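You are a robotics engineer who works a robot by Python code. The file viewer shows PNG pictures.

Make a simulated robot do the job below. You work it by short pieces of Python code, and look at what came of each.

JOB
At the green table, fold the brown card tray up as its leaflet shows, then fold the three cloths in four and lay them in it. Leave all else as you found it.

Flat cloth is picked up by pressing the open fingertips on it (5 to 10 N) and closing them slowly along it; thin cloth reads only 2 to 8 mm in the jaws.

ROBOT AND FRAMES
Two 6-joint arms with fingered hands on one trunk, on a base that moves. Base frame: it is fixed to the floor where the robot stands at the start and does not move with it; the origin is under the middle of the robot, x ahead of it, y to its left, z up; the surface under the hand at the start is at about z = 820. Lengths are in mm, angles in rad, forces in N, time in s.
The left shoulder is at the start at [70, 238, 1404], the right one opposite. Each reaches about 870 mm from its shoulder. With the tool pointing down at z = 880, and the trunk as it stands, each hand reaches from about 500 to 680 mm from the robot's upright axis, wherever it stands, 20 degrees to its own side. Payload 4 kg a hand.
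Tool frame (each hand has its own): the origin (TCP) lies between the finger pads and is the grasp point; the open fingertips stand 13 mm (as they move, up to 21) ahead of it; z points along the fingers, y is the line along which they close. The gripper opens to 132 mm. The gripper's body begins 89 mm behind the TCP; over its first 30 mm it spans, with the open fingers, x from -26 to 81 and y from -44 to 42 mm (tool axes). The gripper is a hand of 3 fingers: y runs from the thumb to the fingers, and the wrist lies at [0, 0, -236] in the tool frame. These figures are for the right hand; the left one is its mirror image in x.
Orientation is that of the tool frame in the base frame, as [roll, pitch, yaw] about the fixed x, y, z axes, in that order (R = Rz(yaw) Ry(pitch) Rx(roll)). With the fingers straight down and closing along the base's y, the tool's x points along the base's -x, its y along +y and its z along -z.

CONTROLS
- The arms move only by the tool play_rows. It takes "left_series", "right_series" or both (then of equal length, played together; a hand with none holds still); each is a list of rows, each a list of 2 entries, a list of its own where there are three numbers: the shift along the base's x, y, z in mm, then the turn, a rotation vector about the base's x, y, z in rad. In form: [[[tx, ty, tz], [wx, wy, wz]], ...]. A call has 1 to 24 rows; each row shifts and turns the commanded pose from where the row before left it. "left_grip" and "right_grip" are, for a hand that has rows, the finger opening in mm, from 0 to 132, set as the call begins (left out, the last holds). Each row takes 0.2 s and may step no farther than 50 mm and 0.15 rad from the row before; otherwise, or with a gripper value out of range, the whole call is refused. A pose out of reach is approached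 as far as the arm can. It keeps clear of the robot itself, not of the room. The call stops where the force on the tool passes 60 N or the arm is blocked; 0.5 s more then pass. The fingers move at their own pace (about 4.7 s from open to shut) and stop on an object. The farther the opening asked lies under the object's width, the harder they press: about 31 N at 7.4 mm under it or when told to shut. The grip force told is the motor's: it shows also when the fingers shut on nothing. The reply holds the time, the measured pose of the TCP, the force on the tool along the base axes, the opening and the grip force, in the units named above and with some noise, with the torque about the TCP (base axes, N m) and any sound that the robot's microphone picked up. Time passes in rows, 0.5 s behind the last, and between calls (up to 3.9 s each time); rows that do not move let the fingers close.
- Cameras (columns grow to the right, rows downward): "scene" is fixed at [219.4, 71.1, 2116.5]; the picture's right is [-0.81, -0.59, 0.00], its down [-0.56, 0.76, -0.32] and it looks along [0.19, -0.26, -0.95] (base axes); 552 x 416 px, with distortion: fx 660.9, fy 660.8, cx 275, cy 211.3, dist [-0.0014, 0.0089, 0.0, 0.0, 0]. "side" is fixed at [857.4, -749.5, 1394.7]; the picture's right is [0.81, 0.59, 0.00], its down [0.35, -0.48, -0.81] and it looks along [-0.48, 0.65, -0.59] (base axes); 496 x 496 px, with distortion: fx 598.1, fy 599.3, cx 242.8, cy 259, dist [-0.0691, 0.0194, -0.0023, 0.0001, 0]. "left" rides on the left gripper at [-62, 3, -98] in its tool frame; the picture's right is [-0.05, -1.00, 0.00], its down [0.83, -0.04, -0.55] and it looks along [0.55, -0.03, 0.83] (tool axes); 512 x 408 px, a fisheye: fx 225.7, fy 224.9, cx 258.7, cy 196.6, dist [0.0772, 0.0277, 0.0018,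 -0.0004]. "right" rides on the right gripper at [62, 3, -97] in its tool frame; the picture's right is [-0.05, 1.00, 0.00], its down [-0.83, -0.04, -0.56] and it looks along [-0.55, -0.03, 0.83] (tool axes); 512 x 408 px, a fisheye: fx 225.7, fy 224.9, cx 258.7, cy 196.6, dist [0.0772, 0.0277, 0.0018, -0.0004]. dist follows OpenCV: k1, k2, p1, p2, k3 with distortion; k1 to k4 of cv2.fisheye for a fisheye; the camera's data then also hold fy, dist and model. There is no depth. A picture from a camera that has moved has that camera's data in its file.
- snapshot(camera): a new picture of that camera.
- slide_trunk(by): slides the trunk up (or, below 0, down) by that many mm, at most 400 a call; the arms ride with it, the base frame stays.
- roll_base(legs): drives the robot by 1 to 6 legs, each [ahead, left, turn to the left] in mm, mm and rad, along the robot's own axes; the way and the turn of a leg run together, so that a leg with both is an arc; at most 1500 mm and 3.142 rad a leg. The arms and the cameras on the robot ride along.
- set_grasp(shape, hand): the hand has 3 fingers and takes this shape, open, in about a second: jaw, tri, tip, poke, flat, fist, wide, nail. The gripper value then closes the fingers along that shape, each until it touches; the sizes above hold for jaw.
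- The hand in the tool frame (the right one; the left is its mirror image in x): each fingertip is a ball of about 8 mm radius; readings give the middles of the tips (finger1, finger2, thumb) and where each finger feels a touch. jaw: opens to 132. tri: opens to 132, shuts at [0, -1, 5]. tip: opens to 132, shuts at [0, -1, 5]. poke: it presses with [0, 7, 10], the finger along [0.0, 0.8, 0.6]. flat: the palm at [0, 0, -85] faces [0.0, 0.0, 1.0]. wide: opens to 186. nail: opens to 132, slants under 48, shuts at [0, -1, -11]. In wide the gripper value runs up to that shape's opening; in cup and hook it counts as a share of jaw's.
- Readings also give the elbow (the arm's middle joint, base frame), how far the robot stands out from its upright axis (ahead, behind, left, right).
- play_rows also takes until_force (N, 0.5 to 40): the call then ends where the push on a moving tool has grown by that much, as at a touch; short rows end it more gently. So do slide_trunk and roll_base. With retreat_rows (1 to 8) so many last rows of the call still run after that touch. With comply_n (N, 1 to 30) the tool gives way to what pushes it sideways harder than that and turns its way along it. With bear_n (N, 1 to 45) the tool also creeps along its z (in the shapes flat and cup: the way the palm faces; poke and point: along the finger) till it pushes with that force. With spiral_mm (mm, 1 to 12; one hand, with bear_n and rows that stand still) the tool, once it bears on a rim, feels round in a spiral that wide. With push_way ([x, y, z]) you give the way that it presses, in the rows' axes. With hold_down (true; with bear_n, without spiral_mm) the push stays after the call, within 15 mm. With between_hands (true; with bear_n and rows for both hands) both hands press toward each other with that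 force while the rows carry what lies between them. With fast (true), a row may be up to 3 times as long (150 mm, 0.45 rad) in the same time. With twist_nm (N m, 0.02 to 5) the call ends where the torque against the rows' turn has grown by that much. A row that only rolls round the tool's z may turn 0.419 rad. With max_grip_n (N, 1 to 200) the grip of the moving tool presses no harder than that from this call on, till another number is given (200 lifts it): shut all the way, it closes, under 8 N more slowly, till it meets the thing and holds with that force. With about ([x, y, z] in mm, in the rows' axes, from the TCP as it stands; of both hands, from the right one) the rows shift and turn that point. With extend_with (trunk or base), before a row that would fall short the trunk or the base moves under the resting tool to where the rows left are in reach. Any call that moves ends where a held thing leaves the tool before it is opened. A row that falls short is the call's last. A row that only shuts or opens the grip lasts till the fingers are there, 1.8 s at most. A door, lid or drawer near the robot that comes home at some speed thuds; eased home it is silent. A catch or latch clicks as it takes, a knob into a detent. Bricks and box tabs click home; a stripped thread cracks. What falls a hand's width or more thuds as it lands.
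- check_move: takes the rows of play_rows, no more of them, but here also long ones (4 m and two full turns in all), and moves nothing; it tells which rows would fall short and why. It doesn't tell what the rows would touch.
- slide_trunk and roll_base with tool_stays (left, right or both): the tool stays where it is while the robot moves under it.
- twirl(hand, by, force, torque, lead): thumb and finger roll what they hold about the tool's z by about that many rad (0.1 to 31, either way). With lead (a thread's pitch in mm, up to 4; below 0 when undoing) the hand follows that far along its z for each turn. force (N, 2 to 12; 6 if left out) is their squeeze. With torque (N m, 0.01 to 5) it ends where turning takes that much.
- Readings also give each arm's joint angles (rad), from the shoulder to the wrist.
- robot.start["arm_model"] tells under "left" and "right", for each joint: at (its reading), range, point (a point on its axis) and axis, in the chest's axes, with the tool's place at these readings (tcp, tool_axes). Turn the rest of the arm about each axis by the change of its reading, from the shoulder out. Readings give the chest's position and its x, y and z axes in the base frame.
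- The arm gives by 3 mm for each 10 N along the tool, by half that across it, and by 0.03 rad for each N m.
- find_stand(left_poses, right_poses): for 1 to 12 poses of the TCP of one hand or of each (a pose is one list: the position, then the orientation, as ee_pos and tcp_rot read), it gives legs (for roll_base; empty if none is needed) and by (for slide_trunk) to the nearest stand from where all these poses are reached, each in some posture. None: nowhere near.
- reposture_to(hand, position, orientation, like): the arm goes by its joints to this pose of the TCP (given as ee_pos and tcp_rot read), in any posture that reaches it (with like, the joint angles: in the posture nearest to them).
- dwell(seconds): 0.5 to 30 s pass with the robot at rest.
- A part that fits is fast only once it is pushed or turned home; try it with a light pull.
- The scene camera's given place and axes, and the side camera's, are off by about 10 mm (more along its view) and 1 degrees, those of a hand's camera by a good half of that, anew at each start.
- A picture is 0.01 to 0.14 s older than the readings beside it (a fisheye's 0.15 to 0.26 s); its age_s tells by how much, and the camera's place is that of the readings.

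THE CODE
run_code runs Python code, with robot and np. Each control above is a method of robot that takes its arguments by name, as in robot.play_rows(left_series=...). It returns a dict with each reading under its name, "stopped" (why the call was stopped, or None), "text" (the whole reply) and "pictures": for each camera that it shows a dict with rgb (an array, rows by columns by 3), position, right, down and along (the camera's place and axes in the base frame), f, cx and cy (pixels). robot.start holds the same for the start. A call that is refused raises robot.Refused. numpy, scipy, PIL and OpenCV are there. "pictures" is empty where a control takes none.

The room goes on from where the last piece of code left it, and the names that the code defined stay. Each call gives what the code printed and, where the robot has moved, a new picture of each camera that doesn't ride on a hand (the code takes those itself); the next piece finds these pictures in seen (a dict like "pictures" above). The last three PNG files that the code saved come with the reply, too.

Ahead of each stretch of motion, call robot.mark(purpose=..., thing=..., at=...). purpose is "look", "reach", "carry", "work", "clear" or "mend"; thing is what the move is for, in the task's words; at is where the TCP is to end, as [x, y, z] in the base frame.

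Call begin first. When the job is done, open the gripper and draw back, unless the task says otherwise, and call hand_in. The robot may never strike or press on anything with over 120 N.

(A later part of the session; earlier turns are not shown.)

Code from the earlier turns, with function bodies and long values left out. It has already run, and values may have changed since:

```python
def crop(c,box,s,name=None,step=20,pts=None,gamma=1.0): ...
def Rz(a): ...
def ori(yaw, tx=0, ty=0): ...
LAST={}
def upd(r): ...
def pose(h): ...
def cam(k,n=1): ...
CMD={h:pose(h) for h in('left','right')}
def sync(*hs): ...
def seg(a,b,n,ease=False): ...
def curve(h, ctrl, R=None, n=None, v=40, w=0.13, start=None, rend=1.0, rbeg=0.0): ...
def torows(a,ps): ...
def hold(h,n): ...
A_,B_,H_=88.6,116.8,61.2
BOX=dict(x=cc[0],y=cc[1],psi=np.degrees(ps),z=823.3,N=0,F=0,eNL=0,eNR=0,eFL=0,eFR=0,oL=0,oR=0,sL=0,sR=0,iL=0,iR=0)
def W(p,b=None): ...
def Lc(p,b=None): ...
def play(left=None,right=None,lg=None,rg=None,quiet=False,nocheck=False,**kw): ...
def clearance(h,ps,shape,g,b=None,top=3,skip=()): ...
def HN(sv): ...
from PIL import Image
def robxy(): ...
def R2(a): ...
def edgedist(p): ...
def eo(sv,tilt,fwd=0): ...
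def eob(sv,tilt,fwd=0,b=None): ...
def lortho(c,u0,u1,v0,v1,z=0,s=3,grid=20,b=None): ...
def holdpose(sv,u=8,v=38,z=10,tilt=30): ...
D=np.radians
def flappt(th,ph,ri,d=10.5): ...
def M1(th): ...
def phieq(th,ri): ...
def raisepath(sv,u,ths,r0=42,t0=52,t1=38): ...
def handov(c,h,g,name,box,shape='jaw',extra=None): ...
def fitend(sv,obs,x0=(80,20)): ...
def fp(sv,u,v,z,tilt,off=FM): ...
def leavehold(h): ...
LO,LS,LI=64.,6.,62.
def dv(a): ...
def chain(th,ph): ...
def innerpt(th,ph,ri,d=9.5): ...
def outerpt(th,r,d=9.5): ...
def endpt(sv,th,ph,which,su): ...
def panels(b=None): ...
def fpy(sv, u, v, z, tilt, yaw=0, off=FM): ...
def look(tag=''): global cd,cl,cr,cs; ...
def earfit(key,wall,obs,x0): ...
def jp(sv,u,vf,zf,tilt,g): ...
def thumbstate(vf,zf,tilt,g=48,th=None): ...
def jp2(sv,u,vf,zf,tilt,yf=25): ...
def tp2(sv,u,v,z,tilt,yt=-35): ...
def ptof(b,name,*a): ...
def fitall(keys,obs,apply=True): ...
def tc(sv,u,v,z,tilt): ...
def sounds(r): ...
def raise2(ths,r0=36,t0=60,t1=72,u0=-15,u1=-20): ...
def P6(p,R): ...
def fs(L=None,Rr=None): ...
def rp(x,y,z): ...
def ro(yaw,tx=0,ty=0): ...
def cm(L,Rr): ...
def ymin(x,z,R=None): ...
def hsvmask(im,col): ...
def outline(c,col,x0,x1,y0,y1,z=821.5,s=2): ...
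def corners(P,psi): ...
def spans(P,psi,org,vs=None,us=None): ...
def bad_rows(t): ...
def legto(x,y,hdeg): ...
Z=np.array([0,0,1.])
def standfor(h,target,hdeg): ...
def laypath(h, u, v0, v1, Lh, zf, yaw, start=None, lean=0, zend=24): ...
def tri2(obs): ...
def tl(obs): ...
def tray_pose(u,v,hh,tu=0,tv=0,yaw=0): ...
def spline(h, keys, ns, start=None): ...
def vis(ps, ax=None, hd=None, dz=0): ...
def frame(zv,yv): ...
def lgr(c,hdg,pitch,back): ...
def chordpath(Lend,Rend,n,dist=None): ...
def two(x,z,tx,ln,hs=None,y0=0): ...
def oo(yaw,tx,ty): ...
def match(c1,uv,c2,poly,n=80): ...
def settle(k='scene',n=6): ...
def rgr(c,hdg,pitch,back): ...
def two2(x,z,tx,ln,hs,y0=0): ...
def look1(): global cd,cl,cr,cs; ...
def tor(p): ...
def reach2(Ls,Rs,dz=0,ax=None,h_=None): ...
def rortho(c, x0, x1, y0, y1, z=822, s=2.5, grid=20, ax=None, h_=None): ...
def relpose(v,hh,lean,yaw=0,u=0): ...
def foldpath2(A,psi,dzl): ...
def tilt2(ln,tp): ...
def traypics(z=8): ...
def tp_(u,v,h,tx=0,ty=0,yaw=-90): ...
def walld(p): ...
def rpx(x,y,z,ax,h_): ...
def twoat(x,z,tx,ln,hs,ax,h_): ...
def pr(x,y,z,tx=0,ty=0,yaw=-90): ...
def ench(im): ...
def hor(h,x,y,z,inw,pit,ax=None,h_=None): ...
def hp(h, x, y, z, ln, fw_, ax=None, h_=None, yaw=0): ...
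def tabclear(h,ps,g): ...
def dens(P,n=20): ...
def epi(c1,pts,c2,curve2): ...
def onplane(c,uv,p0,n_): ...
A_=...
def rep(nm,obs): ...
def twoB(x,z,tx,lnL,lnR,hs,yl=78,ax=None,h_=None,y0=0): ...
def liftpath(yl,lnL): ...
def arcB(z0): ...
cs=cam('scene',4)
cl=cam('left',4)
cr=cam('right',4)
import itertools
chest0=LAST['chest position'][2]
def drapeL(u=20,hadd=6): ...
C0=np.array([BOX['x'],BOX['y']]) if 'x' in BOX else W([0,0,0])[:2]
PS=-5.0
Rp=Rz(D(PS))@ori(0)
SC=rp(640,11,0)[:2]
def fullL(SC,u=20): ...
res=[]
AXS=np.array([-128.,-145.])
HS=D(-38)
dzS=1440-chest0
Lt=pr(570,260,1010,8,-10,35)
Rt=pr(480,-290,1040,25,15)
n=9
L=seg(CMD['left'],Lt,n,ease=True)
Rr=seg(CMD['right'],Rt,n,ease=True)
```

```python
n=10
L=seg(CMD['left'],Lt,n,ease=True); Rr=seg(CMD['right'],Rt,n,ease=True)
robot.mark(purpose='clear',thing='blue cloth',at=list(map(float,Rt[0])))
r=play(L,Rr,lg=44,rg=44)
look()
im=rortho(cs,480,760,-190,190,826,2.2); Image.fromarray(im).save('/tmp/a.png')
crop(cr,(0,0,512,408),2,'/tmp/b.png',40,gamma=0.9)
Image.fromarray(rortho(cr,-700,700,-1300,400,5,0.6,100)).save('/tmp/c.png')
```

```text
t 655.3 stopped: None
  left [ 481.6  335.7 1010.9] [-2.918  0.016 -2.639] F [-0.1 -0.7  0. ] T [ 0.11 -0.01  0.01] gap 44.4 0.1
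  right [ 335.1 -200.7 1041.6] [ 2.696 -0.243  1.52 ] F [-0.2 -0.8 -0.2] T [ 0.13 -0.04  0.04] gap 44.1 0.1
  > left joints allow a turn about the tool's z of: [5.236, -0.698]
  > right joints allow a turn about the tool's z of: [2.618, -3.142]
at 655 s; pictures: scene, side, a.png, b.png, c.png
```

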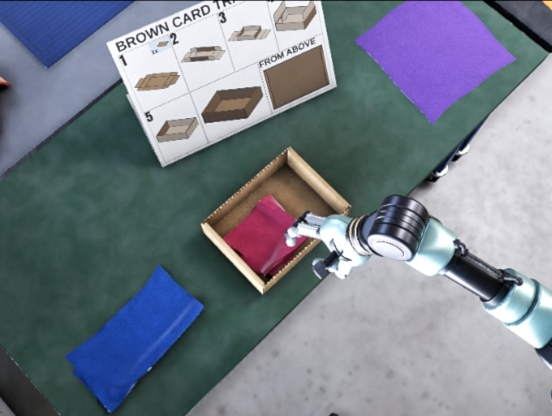

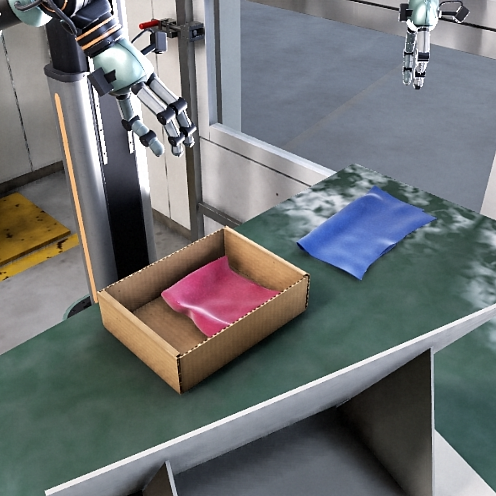

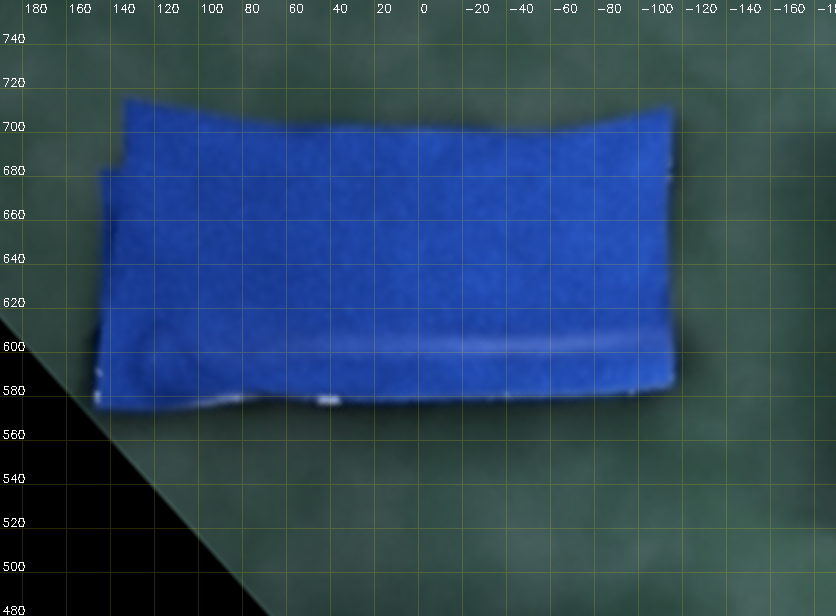

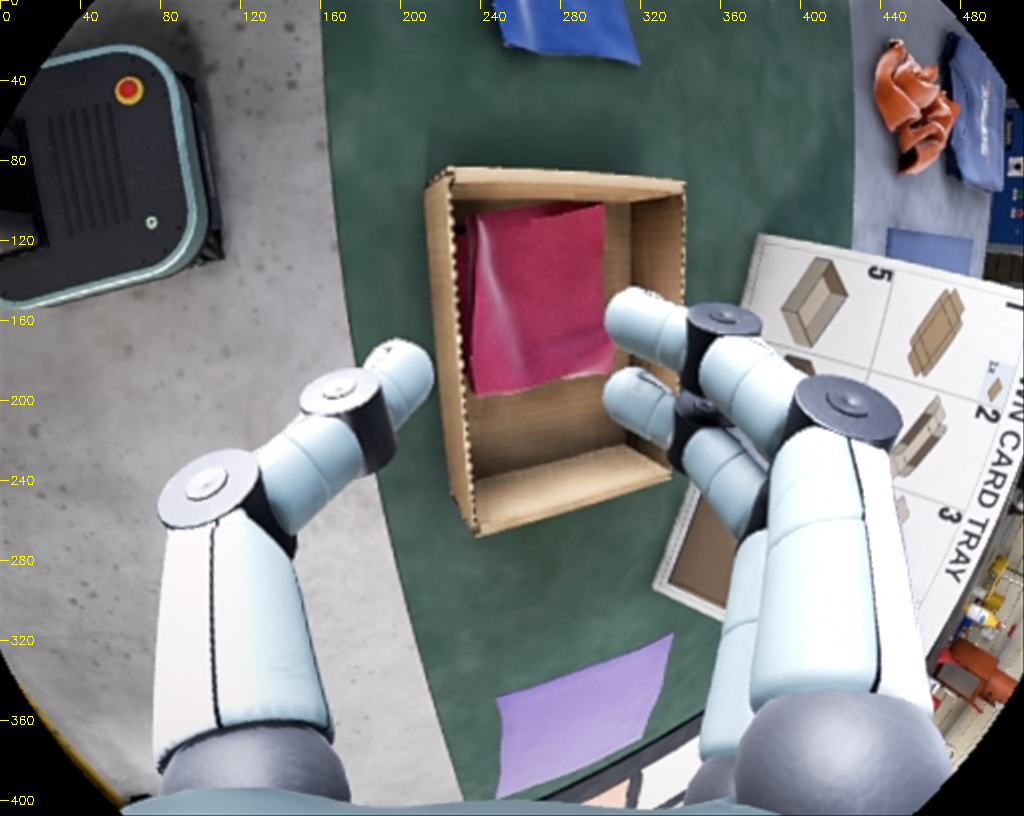

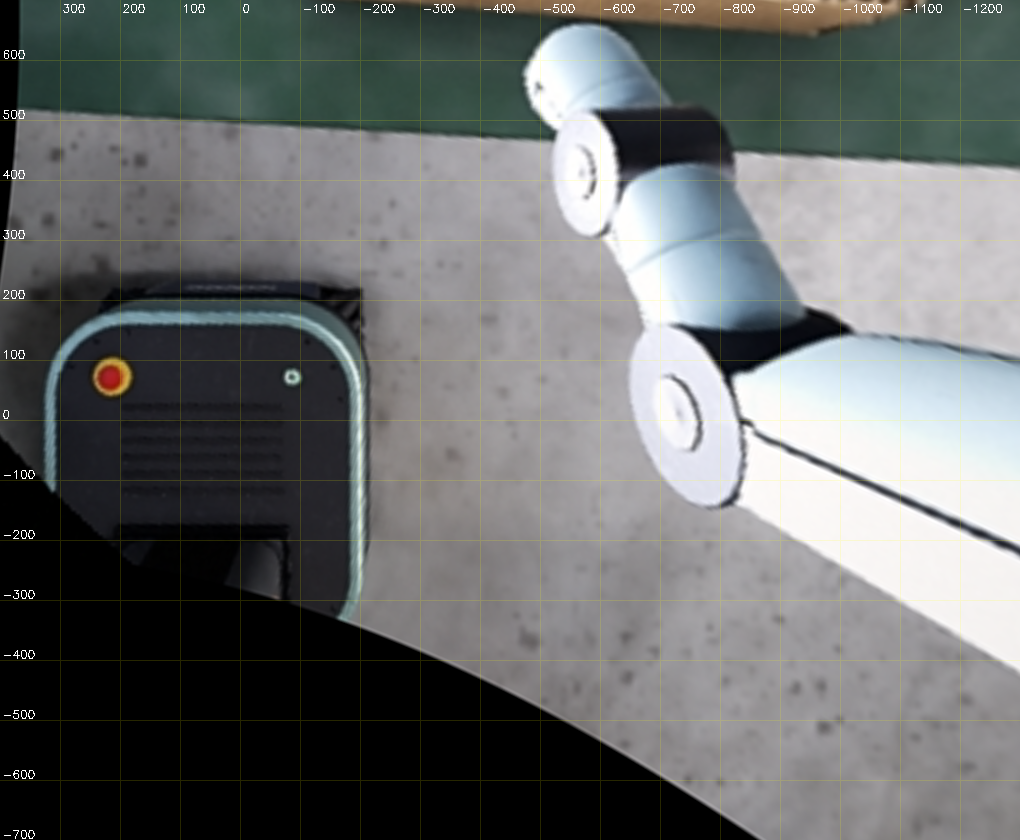

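```python
SC=rp(643,7,0)[:2]; hdS=robxy()[1]; axS0=robxy()[0].copy()
robot.mark(purpose='reach',thing='blue cloth',at=[float(SC[0]),float(SC[1]),839.5])
r=upd(robot.roll_base(legs=[legto(AXS[0],AXS[1],-38)])); sync(); print(r['stopped'],robxy(),CMD['left'][0])
L=curve('left',[np.r_[SC,985]+np.array([-10,-60,0]),np.r_[SC,940],np.r_[SC,885]],Rp,n=12,rend=0.8)
print(bad_rows(cm(L,None)))
r=play(L,None,lg=44)
look()
Image.fromarray(np.hstack([rortho(cl,520,760,-150,170,827,2.5,ax=axS0,h_=hdS),rortho(cs,520,760,-150,170,827,2.5,ax=axS0,h_=hdS)])).save('/tmp/a.png')
print(np.r_[R2(-hdS)@(pose('left')[0][:2]-axS0),pose('left')[0][2]],reach2(fullL(SC)[1:],None))
```

```text
None (array([-130.6, -144.1]), -0.668) [ 476.7 -294.1 1011.5]
{'left': ([], ''), 'right': ([], '')}
t 660.7 stopped: None
  left [529.3  78.8 884. ] [-3.138  0.002  3.058] F [-0.5 -0.7  0.4] T [ 0.1  -0.06 -0.01] gap 44.5 0.0
  > left joints allow a turn about the tool's z of: [4.712, -1.047]
[643.786   8.763 884.   ] {'left': ([], ''), 'right': ([], '')}
at 661 s; pictures: scene, side, a.png
```

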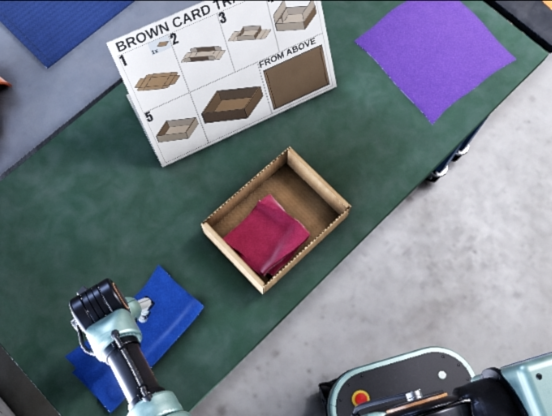

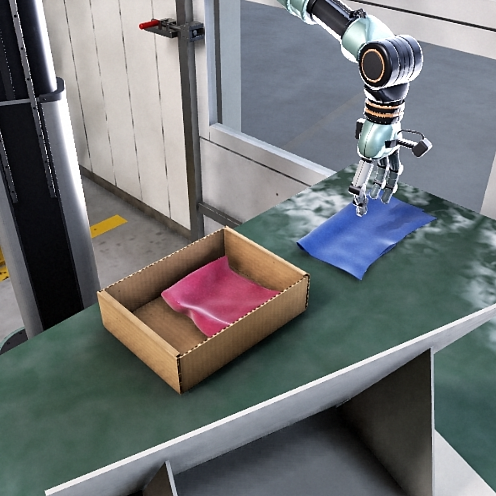

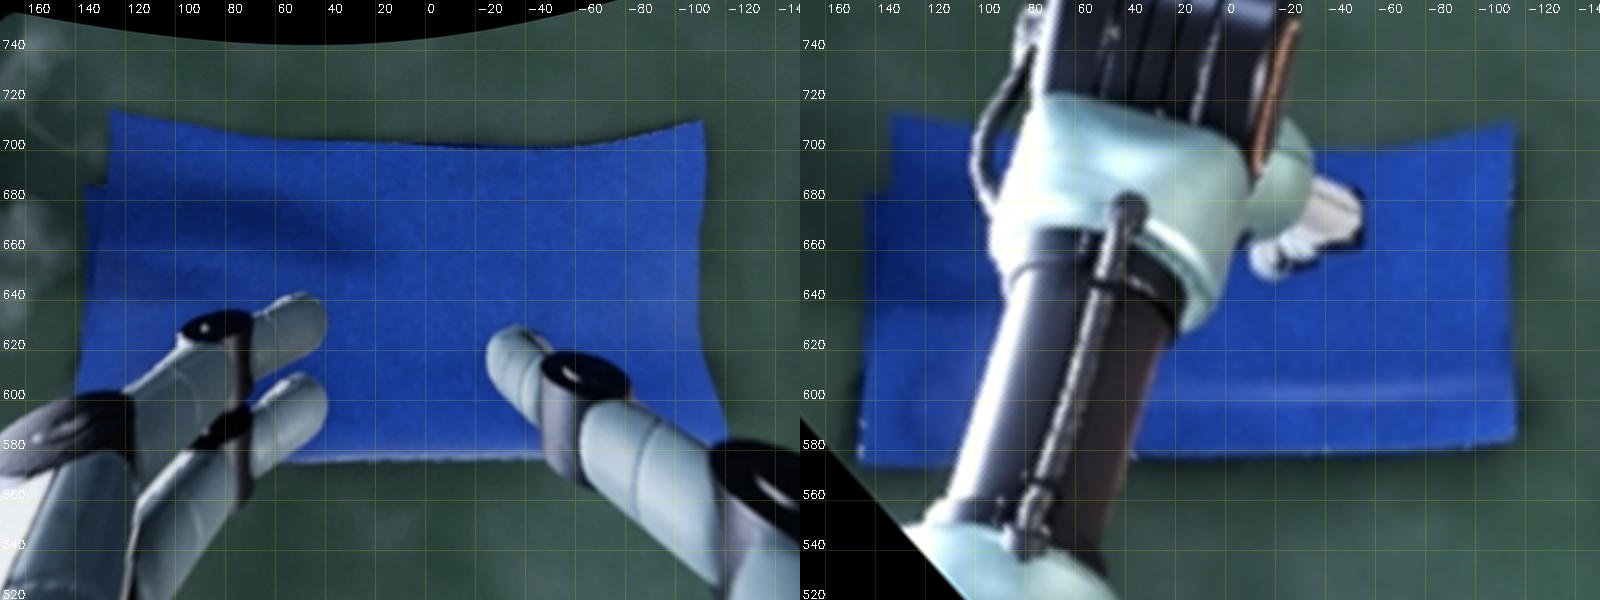

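```python
r=play(seg(CMD['left'],(np.r_[SC,839.5],Rp),3),None,quiet=True); print(LAST['left_ee_pos'],LAST['left_contact_force'])
r=play(hold('left',3),None,bear_n=8)
r=play(hold('left',9),None,lg=0,bear_n=8,max_grip_n=15)
cl=cam('left',2); cd=cam('side',2)
Image.fromarray(np.hstack([crop(cl,(100,20,420,300),2.8,None,20,gamma=0.8),crop(cd,(280,140,450,297),5,None,20,gamma=0.8)[:784]])).save('/tmp/a.png')
print(LAST['left_fingertips'])
```

```text
[529.3, 78.7, 839.0] [-0.3, -0.3, 0.1]
t 662.8 stopped: None
  left [529.1  78.9 835.5] [3.136 0.004 3.058] F [-1.   0.6  8.8] T [ 0.27 -0.06  0.01] gap 44.1 0.0
  > left joints allow a turn about the tool's z of: [4.712, -1.222]
t 667.3 stopped: None
  left [529.4  77.5 835.3] [-3.14   0.002  3.058] F [-0.6 -0.6  7.7] T [ 0.07 -0.05  0.01] gap 3.6 14.9
  > left joints allow a turn about the tool's z of: [4.712, -1.222]
[[-12.2, 6.9, 4.7], [12.0, 7.5, 4.0], [-0.8, -8.9, 3.6]]
at 667 s; pictures: scene, side, a.png
```

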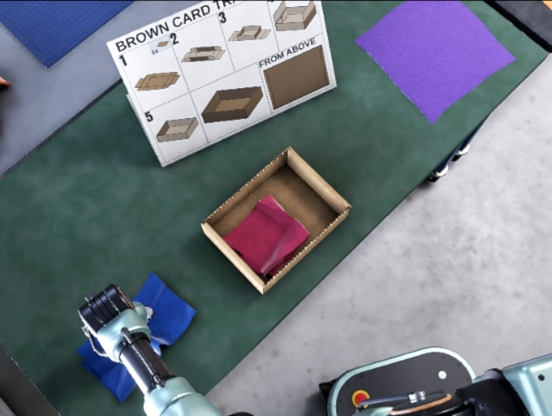

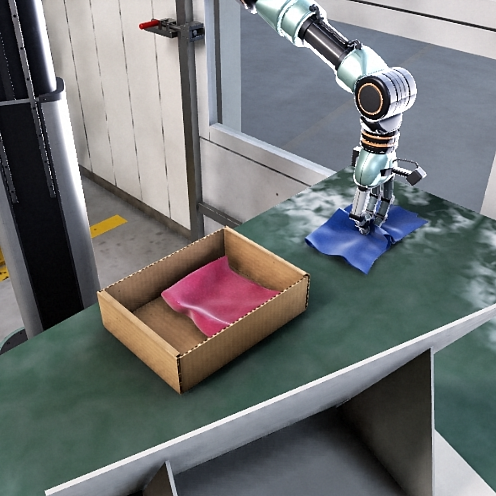

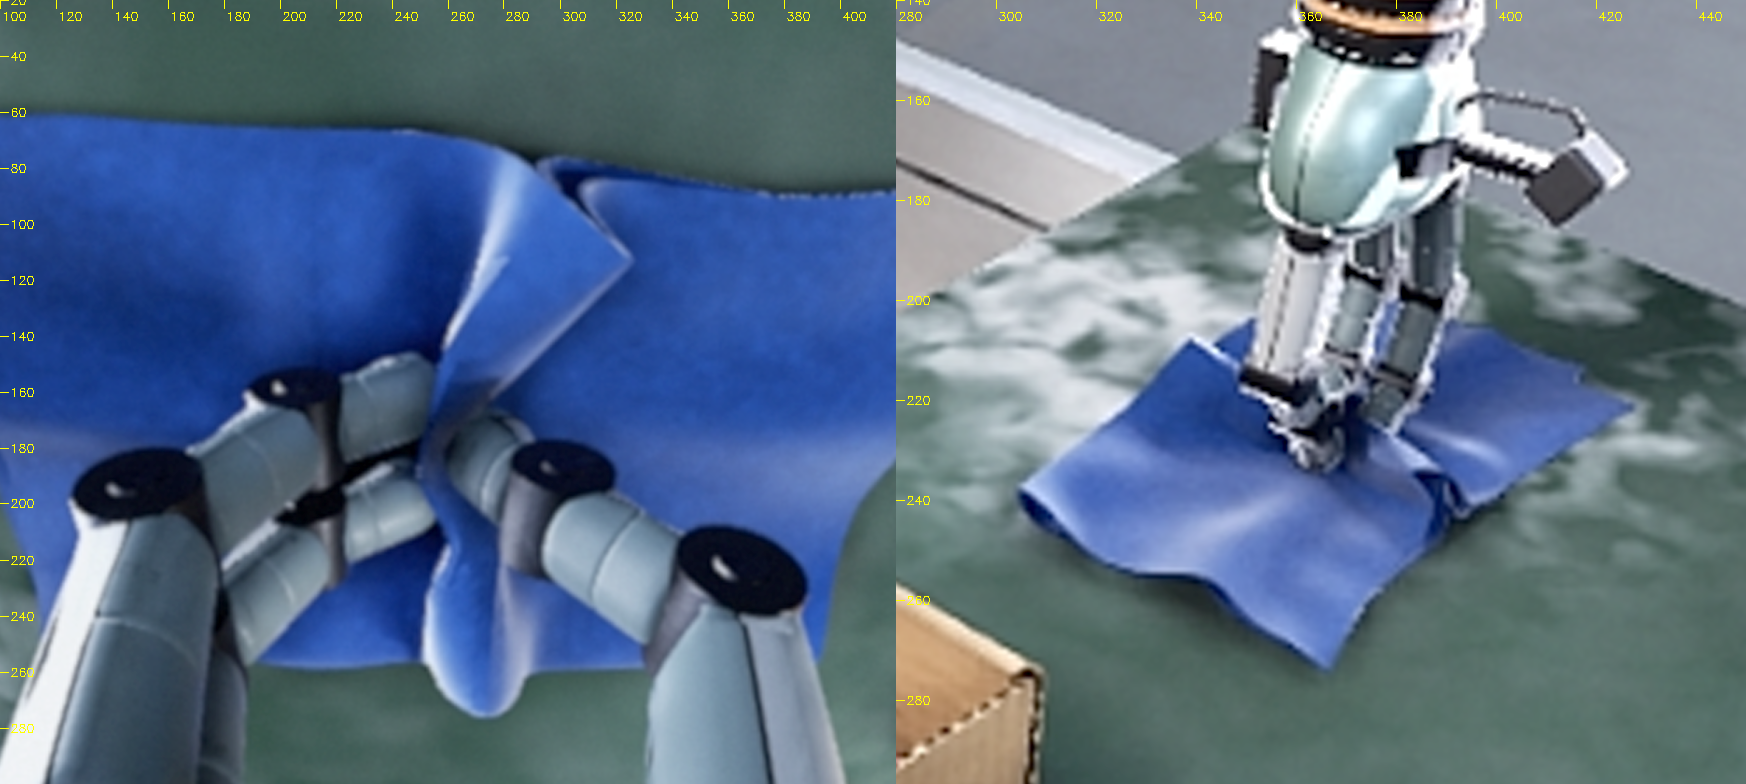

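```python
p0=CMD['left'][0]
L=[(np.r_[p0[:2],z],Rp) for z in (843,852,864,880,900,922,945,966,982)]
robot.mark(purpose='work',thing='blue cloth',at=list(map(float,L[-1][0])))
r=play(L,None)
look()
Image.fromarray(np.hstack([crop(cl,(100,20,420,300),2.8,None,20,gamma=0.8),crop(cd,(310,90,480,247),5,None,20,gamma=0.8)[:784]])).save('/tmp/a.png')
crop(cr,(0,0,512,408),2,'/tmp/b.png',40)
```

```text
t 669.6 stopped: None
  left [529.1  77.7 980.6] [-3.14  -0.002  3.058] F [-0.3 -0.4 -0.1] T [ 0.07 -0.03 -0.01] gap 2.7 15.1
  > left joints allow a turn about the tool's z of: [5.061, -0.873]
at 671 s; pictures: scene, side, a.png, b.png
```

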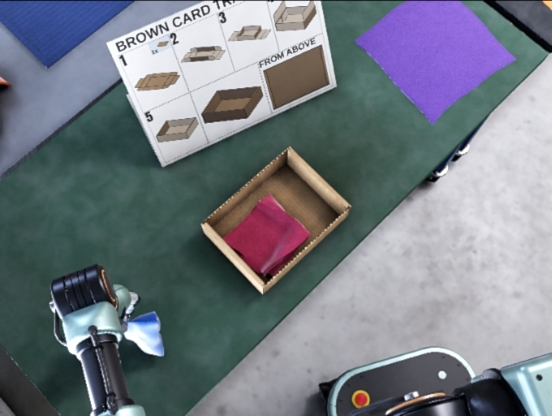

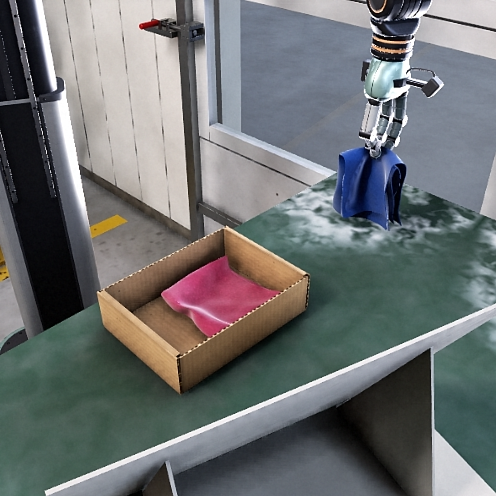

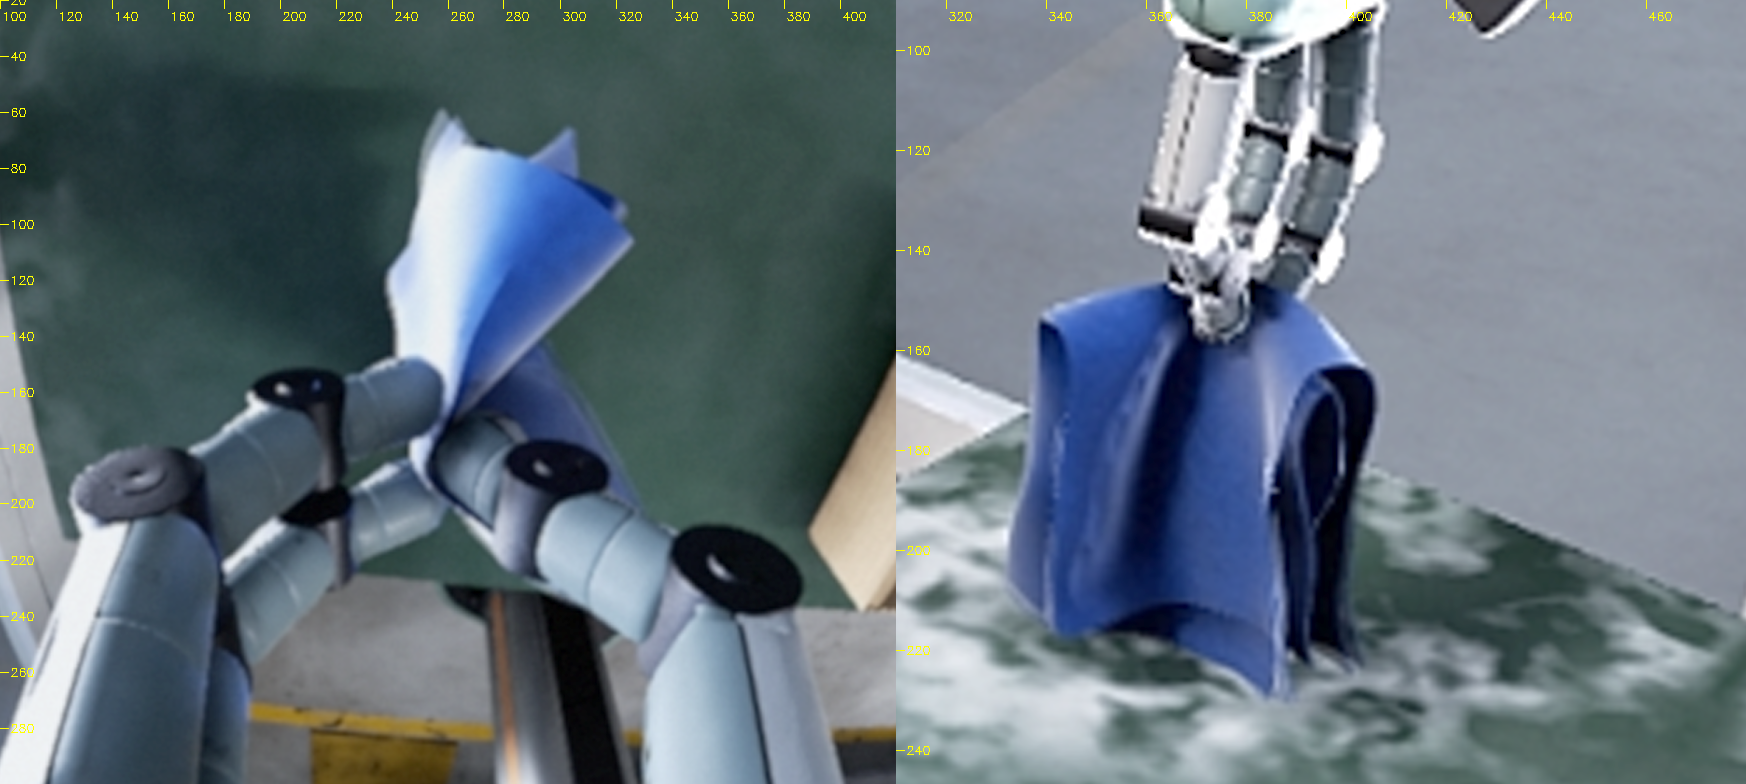

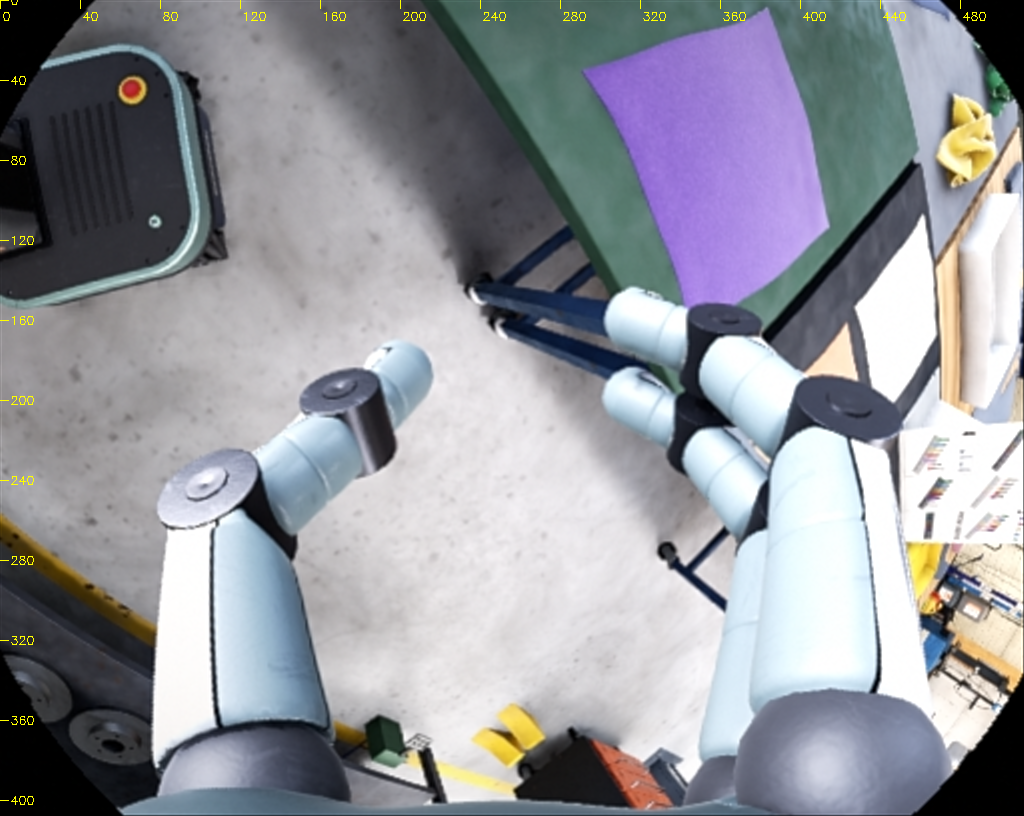

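```python
yr=Rz(D(PS))@np.array([0,1.,0])
for uv in [(386,229),(343,217),(402,223)]: print(uv,[onplane(cd,uv,np.r_[SC,0]+yr*k,yr).round() for k in (-35,-10,10)])
u=20
keys=[relpose(250,195,0,3,u+22),relpose(130,208,0,0,u+6),relpose(-20,208,0,0,u),relpose(-135,205,0,0,u),relpose(-170,186,2,0,u),relpose(-165,168,3,0,u),relpose(-135,162,3,0,u),relpose(-95,152,2,0,u),relpose(-60,128,-2,0,u)]
ns=[4,4,4,4,2,1,2,2,2]
L=spline('left',keys,ns)
print(len(L),bad_rows(cm(L,None)),max(np.linalg.norm(r_[0]) for r_ in torows(CMD['left'],L)))
robot.mark(purpose='carry',thing='blue cloth',at=list(map(float,relpose(26,40,-32,0,u)[0])))
r=play(L,None)
look()
Image.fromarray(np.hstack([crop(cl,(100,20,420,300),2.8,None,20,gamma=0.8),crop(cd,(80,170,304,394),3.5,None,20,gamma=0.8)[:784]])).save('/tmp/a.png')
crop(cs,(190,130,370,300),5,'/tmp/b.png',20,gamma=0.8)
```

```text
(386, 229) [array([579.,  38., 868.]), array([570.,  63., 851.]), array([562.,  84., 837.])]
(343, 217) [array([497.,  45., 857.]), array([485.,  71., 839.]), array([475.,  92., 825.])]
(402, 223) [array([605.,  35., 891.]), array([596.,  61., 874.]), array([589.,  82., 860.])]
Traceback (most recent call last):
  File "code373", line 7, in <module>
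    print(len(L),bad_rows(cm(L,None)),max(np.linalg.norm(r_[0]) for r_ in torows(CMD['left'],L)))
                          ~~^^^^^^^^
  File "code148", line 6, in cm
    return robot.check_move(**k)['text']
           ~~~~~~~~~~~~~~~~^^^^^
Refused: the rows must be a list of 1 to 24 entries
at 671 s; pictures: none, as the robot has not moved
```

```python
ns=[3,4,4,3,2,2,2,2,2]
L=spline('left',keys,ns)
print(len(L),bad_rows(cm(L,None)),max(np.linalg.norm(r_[0]) for r_ in torows(CMD['left'],L)))
robot.mark(purpose='carry',thing='blue cloth',at=list(map(float,relpose(26,40,-32,0,u)[0])))
r=play(L,None)
look()
Image.fromarray(np.hstack([crop(cl,(100,20,420,300),2.8,None,20,gamma=0.8),crop(cd,(80,170,304,394),3.5,None,20,gamma=0.8)[:784]])).save('/tmp/a.png')
crop(cs,(190,130,370,300),5,'/tmp/b.png',20,gamma=0.8)
```

```text
24 {'left': ([], ''), 'right': ([], '')} 42.69854343774862
t 678.1 stopped: None
  left [ 449.9 -316.9  949.6] [-3.112  0.002  2.953] F [-0.3 -0.4  0. ] T [ 0.06 -0.04  0.  ] gap 2.7 14.9
  > left joints allow a turn about the tool's z of: [5.061, -0.873]
at 678 s; pictures: scene, side, a.png, b.png
```

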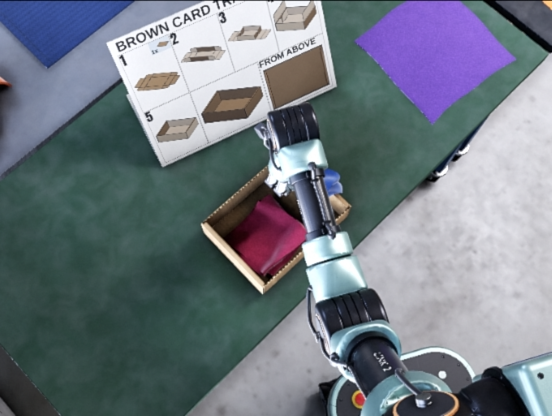

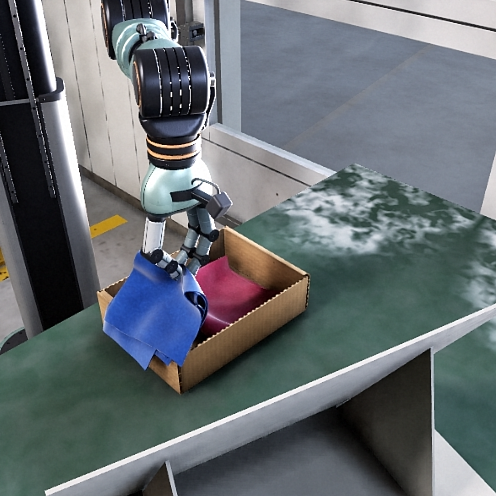

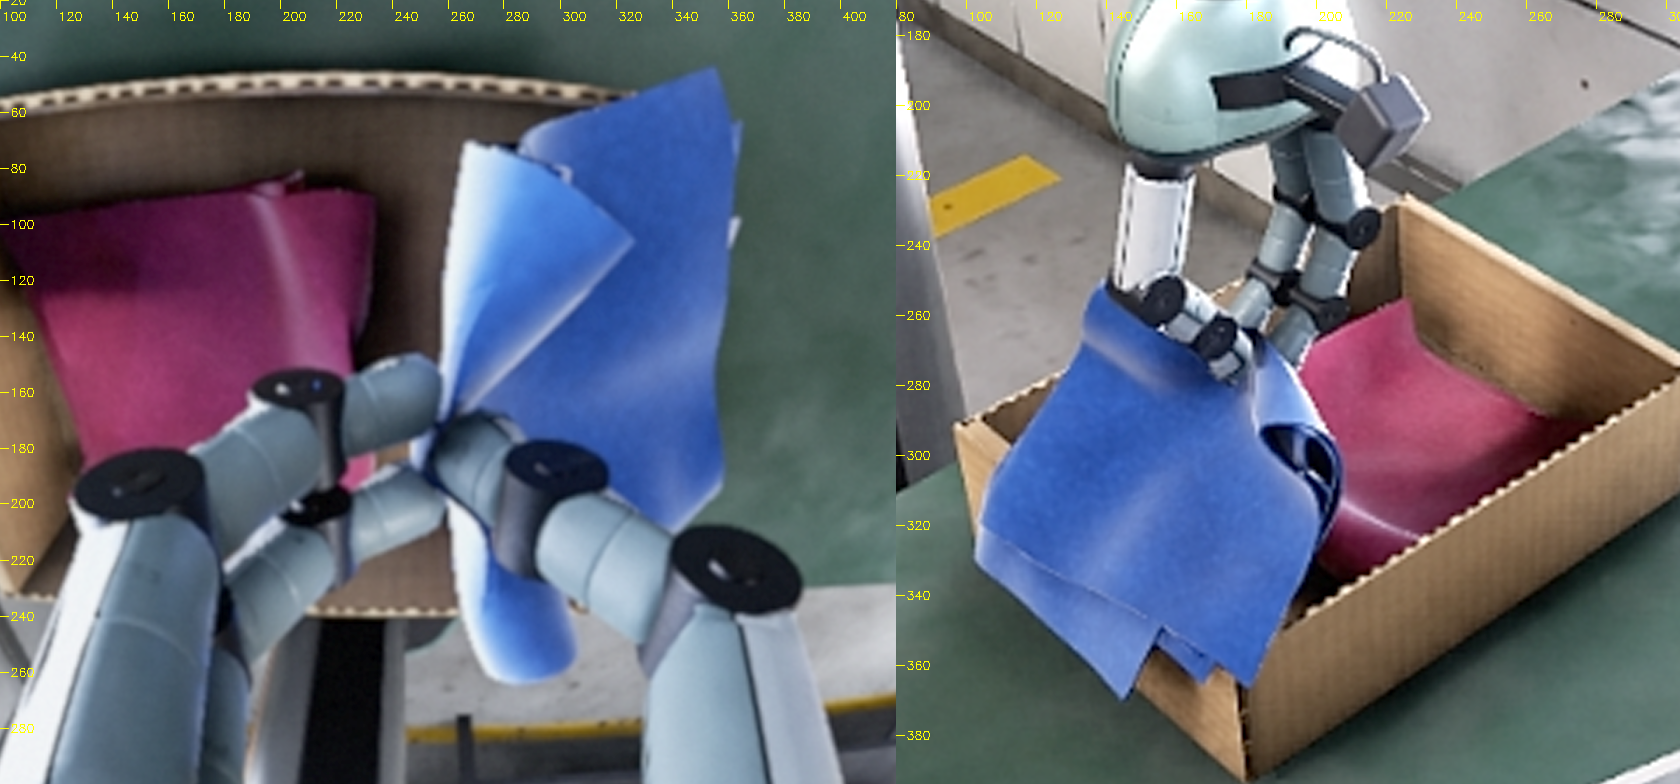

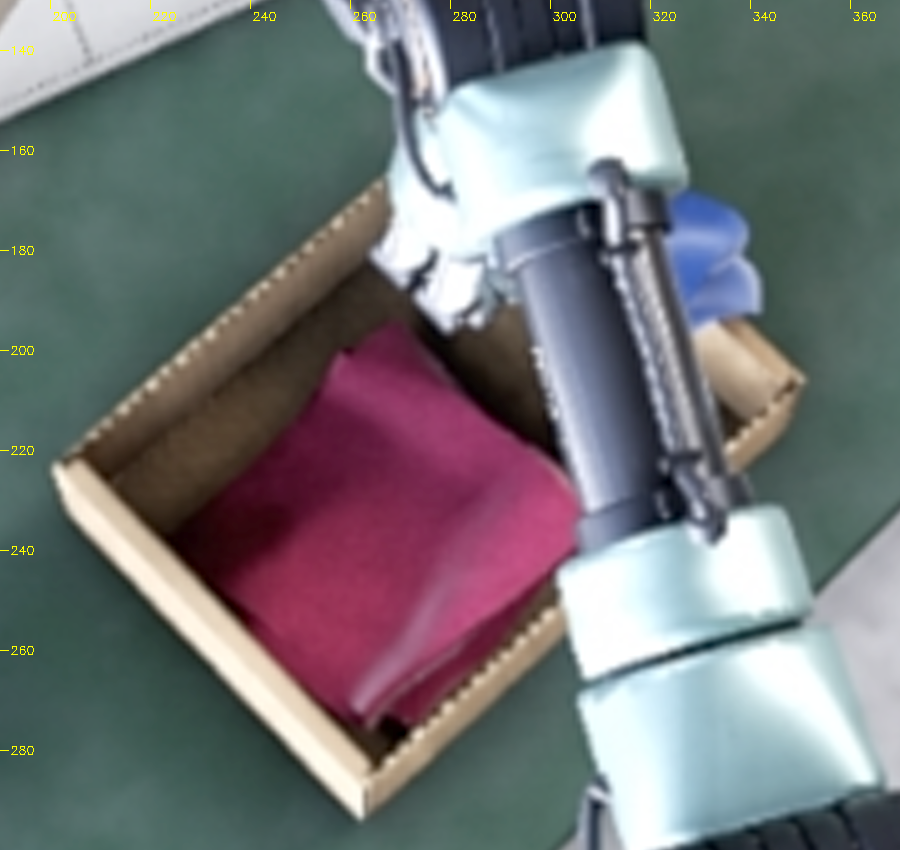

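```python
for nm,a_,b_ in [('c1',(355,45),(182,367)),('c2',(365,64),(170,365)),('c3',(364,97),(146,370)),('near',(357,194),(103,330))]:
    X,e=tri2([(cl,a_),(cd,b_)]); print(nm,Lc(X).round(),e)
for v,h,ln in [(-2,70,-20),(23,43,-32),(26,40,-32),(30,40,-32),(36,42,-28)]:
    print(v,h,ln,clearance('left',relpose(v,h,ln,0,8),'jaw',24,BOX,885)[:4])
```

```text
c1 [  99. -127.   57.] [array([-0.7, -0.9]), array([-0.7, -0.1])]
c2 [  88. -136.   58.] [array([-1. , -1.5]), array([-1.1, -0.3])]
c3 [  59. -152.   39.] [array([0. , 0.1]), array([0.1, 0. ])]
near [ -26. -159.   55.] [array([-0.9, -3.4]), array([-1.9, -1.9])]
-2 70 -20 [(49.0, 'base', 'f1d0'), (53.8, 'table', 'f1d0'), (289.7, 'eFL', 'cam'), (315.5, 'eFR', 'cam')]
23 43 -32 [(18.7, 'base', 'f1d0'), (23.5, 'table', 'f1d0'), (268.9, 'eFL', 'cam'), (320.1, 'eNL', 'box')]
26 40 -32 [(15.7, 'base', 'f1d0'), (20.5, 'table', 'f1d0'), (267.7, 'eFL', 'cam'), (319.0, 'eNL', 'box')]
30 40 -32 [(15.7, 'base', 'f1d0'), (20.5, 'table', 'f1d0'), (267.3, 'eFL', 'cam'), (318.7, 'eNL', 'box')]
36 42 -28 [(18.7, 'base', 'f1d0'), (23.5, 'table', 'f1d0'), (268.9, 'eFL', 'cam'), (320.3, 'eNL', 'box')]
at 678 s; pictures: none, as the robot has not moved
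```

```python
import linecache
C0=np.array([118.3,-1.5]); print(LO,LS,LI,A_,B_,H_)
for v,h,ln in [(-2,70,-20),(23,43,-32),(26,40,-32),(22,38,-36),(30,40,-28),(20,38,-40)]:
    for g in (3,24,34):
        print(v,h,ln,g,clearance('left',relpose(v,h,ln,0,2),'jaw',g,None,3))
```

```text
64.0 6.0 62.0 430 116.8 61.2
-2 70 -20 3 [(52.6, 'base', 'f1d0'), (57.4, 'table', 'f1d0'), (65.7, 'iL', 'f1p0')]
-2 70 -20 24 [(49.0, 'base', 'f1d0'), (53.8, 'table', 'f1d0'), (57.0, 'iL', 'f2p0')]
-2 70 -20 34 [(47.3, 'base', 'f1d0'), (52.1, 'table', 'f1d0'), (54.2, 'iL', 'f1p0')]
23 43 -32 3 [(20.7, 'iL', 'f1p2'), (20.7, 'sL', 'f1p2'), (24.2, 'base', 'f1d0')]
23 43 -32 24 [(15.3, 'iL', 'f1p2'), (15.3, 'sL', 'f1p2'), (18.7, 'base', 'f1d0')]
23 43 -32 34 [(13.0, 'iL', 'f2p1'), (13.0, 'sL', 'f2p1'), (16.0, 'base', 'f1d0')]
26 40 -32 3 [(16.7, 'iL', 'f1p2'), (16.7, 'sL', 'f1p2'), (21.2, 'base', 'f1d0')]
26 40 -32 24 [(11.2, 'iL', 'f1p2'), (11.2, 'sL', 'f1p2'), (15.7, 'base', 'f1d0')]
26 40 -32 34 [(9.4, 'iL', 'f1p2'), (9.4, 'sL', 'f1p2'), (13.0, 'base', 'f1d0')]
22 38 -36 3 [(14.1, 'iL', 'f1p3'), (14.1, 'sL', 'f1p3'), (18.9, 'base', 'f1d0')]
22 38 -36 24 [(10.5, 'iL', 'f1p3'), (10.5, 'sL', 'f1p3'), (12.7, 'base', 'f1d0')]
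22 38 -36 34 [(9.2, 'iL', 'f1p3'), (9.2, 'sL', 'f1p3'), (9.8, 'base', 'f1d0')]
30 40 -28 3 [(17.4, 'iL', 'f2p2'), (17.4, 'sL', 'f2p2'), (21.6, 'base', 'f1d0')]
30 40 -28 24 [(10.6, 'iL', 'f2p1'), (10.6, 'sL', 'f2p1'), (16.5, 'oL', 'f2p1')]
30 40 -28 34 [(8.1, 'iL', 'f1p1'), (8.1, 'sL', 'f1p1'), (14.0, 'oL', 'f1p1')]
20 38 -40 3 [(10.4, 'iL', 'f2p4'), (10.4, 'sL', 'f2p4'), (15.1, 'oL', 'f2p4')]
20 38 -40 24 [(8.1, 'iL', 'f1p3'), (8.1, 'sL', 'f1p3'), (11.8, 'base', 'f1d0')]
20 38 -40 34 [(6.8, 'iL', 'f2p3'), (6.8, 'sL', 'f2p3'), (8.6, 'base', 'f1d0')]
at 678 s; pictures: none, as the robot has not moved
```

```python
keys=[relpose(-52,118,-4,0,2),relpose(-30,96,-10,0,-4),relpose(-2,68,-20,0,-2),relpose(20,48,-28,0,1),relpose(29,41,-30,0,2)]
L=spline('left',keys,[2,2,3,3,2])
r=play(L,None,until_force=None) if 0 else play(L,None)
look()
Image.fromarray(np.hstack([crop(cl,(130,0,450,280),2.8,None,20,gamma=0.8),crop(cd,(80,170,304,394),3.5,None,20,gamma=0.8)[:784]])).save('/tmp/a.png')
im=lortho(cs,-100,100,-130,130,z=12,s=3.5,grid=20); Image.fromarray((255*(im/255.)**0.65).astype(np.uint8)).save('/tmp/b.png')
```

```text
t 681.5 stopped: None
  left [ 449.1 -226.9  862.9] [-2.618  0.002  2.958] F [-0.4 -0.4  0.1] T [ 0.05 -0.03  0.01] gap 2.7 14.3
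  > left joints allow a turn about the tool's z of: [4.712, -1.222]
at 682 s; pictures: scene, side, a.png, b.png
```

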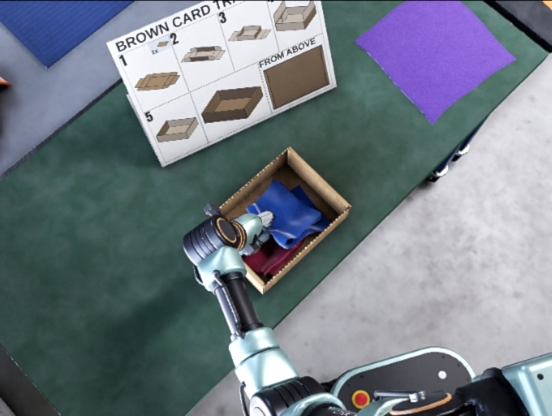

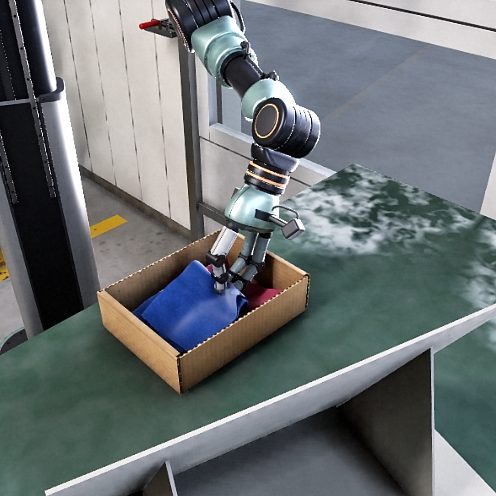

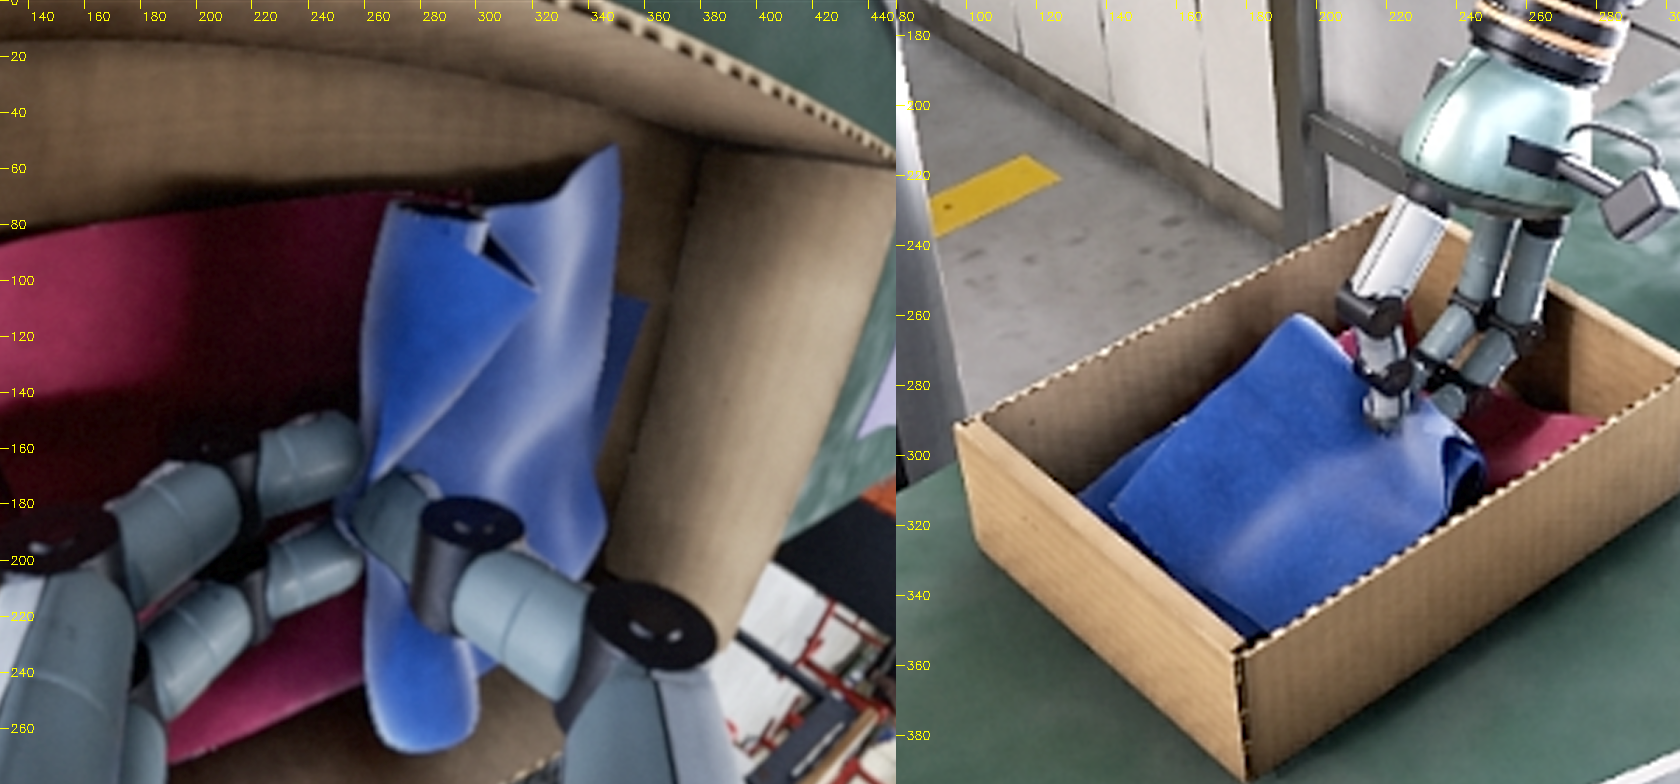

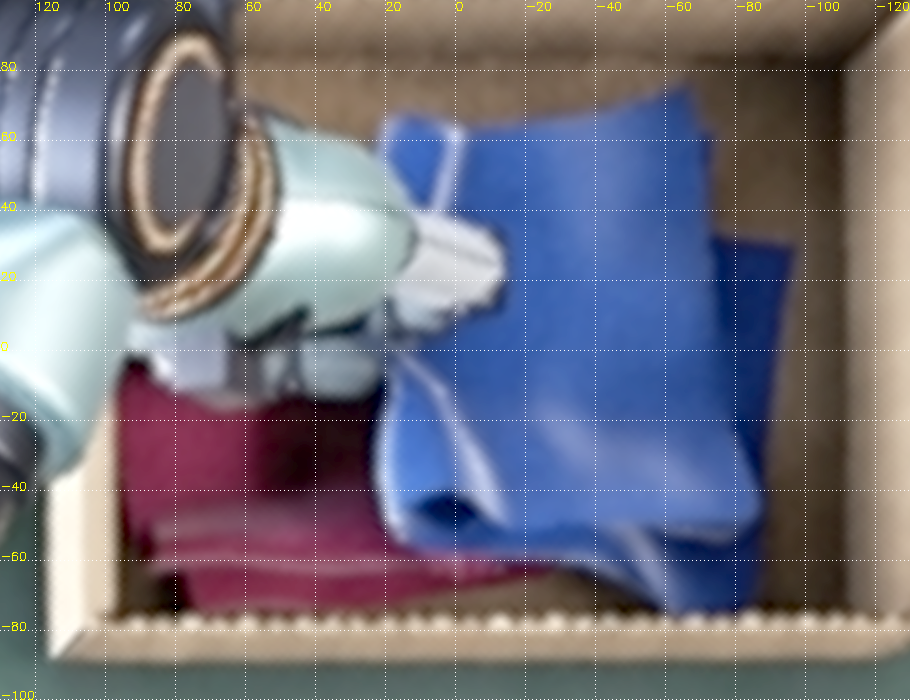

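```python
keys=[relpose(33,55,-28,0,2),relpose(38,78,-24,0,2),relpose(48,120,-16,0,2),relpose(70,165,-8,0,4)]
L=spline('left',keys,[2,2,2,2])
print(clearance('left',CMD['left'],'jaw',30,None,2),[clearance('left',q,'jaw',30,None,1)[0] for q in L[:5]],bad_rows(cm(L,None)))
robot.mark(purpose='clear',thing='blue cloth',at=list(map(float,keys[-1][0])))
r=play(hold('left',6),None,lg=30,quiet=True)
cl0=cam('left',1)
r=play(L,None)
look()
Image.fromarray(np.hstack([crop(cl0,(130,0,450,280),2.8,None,20,gamma=0.8),crop(cd,(80,170,304,394),3.5,None,20,gamma=0.8)[:784]])).save('/tmp/a.png')
im=np.hstack([lortho(cs,-100,100,-130,130,z=14,s=3.3,grid=20),lortho(cl,-100,100,-130,130,z=14,s=3.3,grid=20)]); Image.fromarray((255*(im/255.)**0.65).astype(np.uint8)).save('/tmp/b.png')
```

```text
[(8.9, 'iL', 'f1p1'), (8.9, 'sL', 'f1p1')] [(9.5, 'iL', 'f2p0'), (10.6, 'iL', 'f1p0'), (18.2, 'iL', 'f1p0'), (25.6, 'iL', 'f2m1'), (37.7, 'iL', 'f2m0')] {'left': ([], ''), 'right': ([], '')}
t 685.7 stopped: None
  left [ 458.7 -187.2  987.3] [-3.002 -0.002  2.953] F [-0.2 -0.3  0. ] T [ 0.04 -0.02 -0.01] gap 29.8 0.1
  > left joints allow a turn about the tool's z of: [5.061, -0.873]
at 686 s; pictures: scene, side, a.png, b.png
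```

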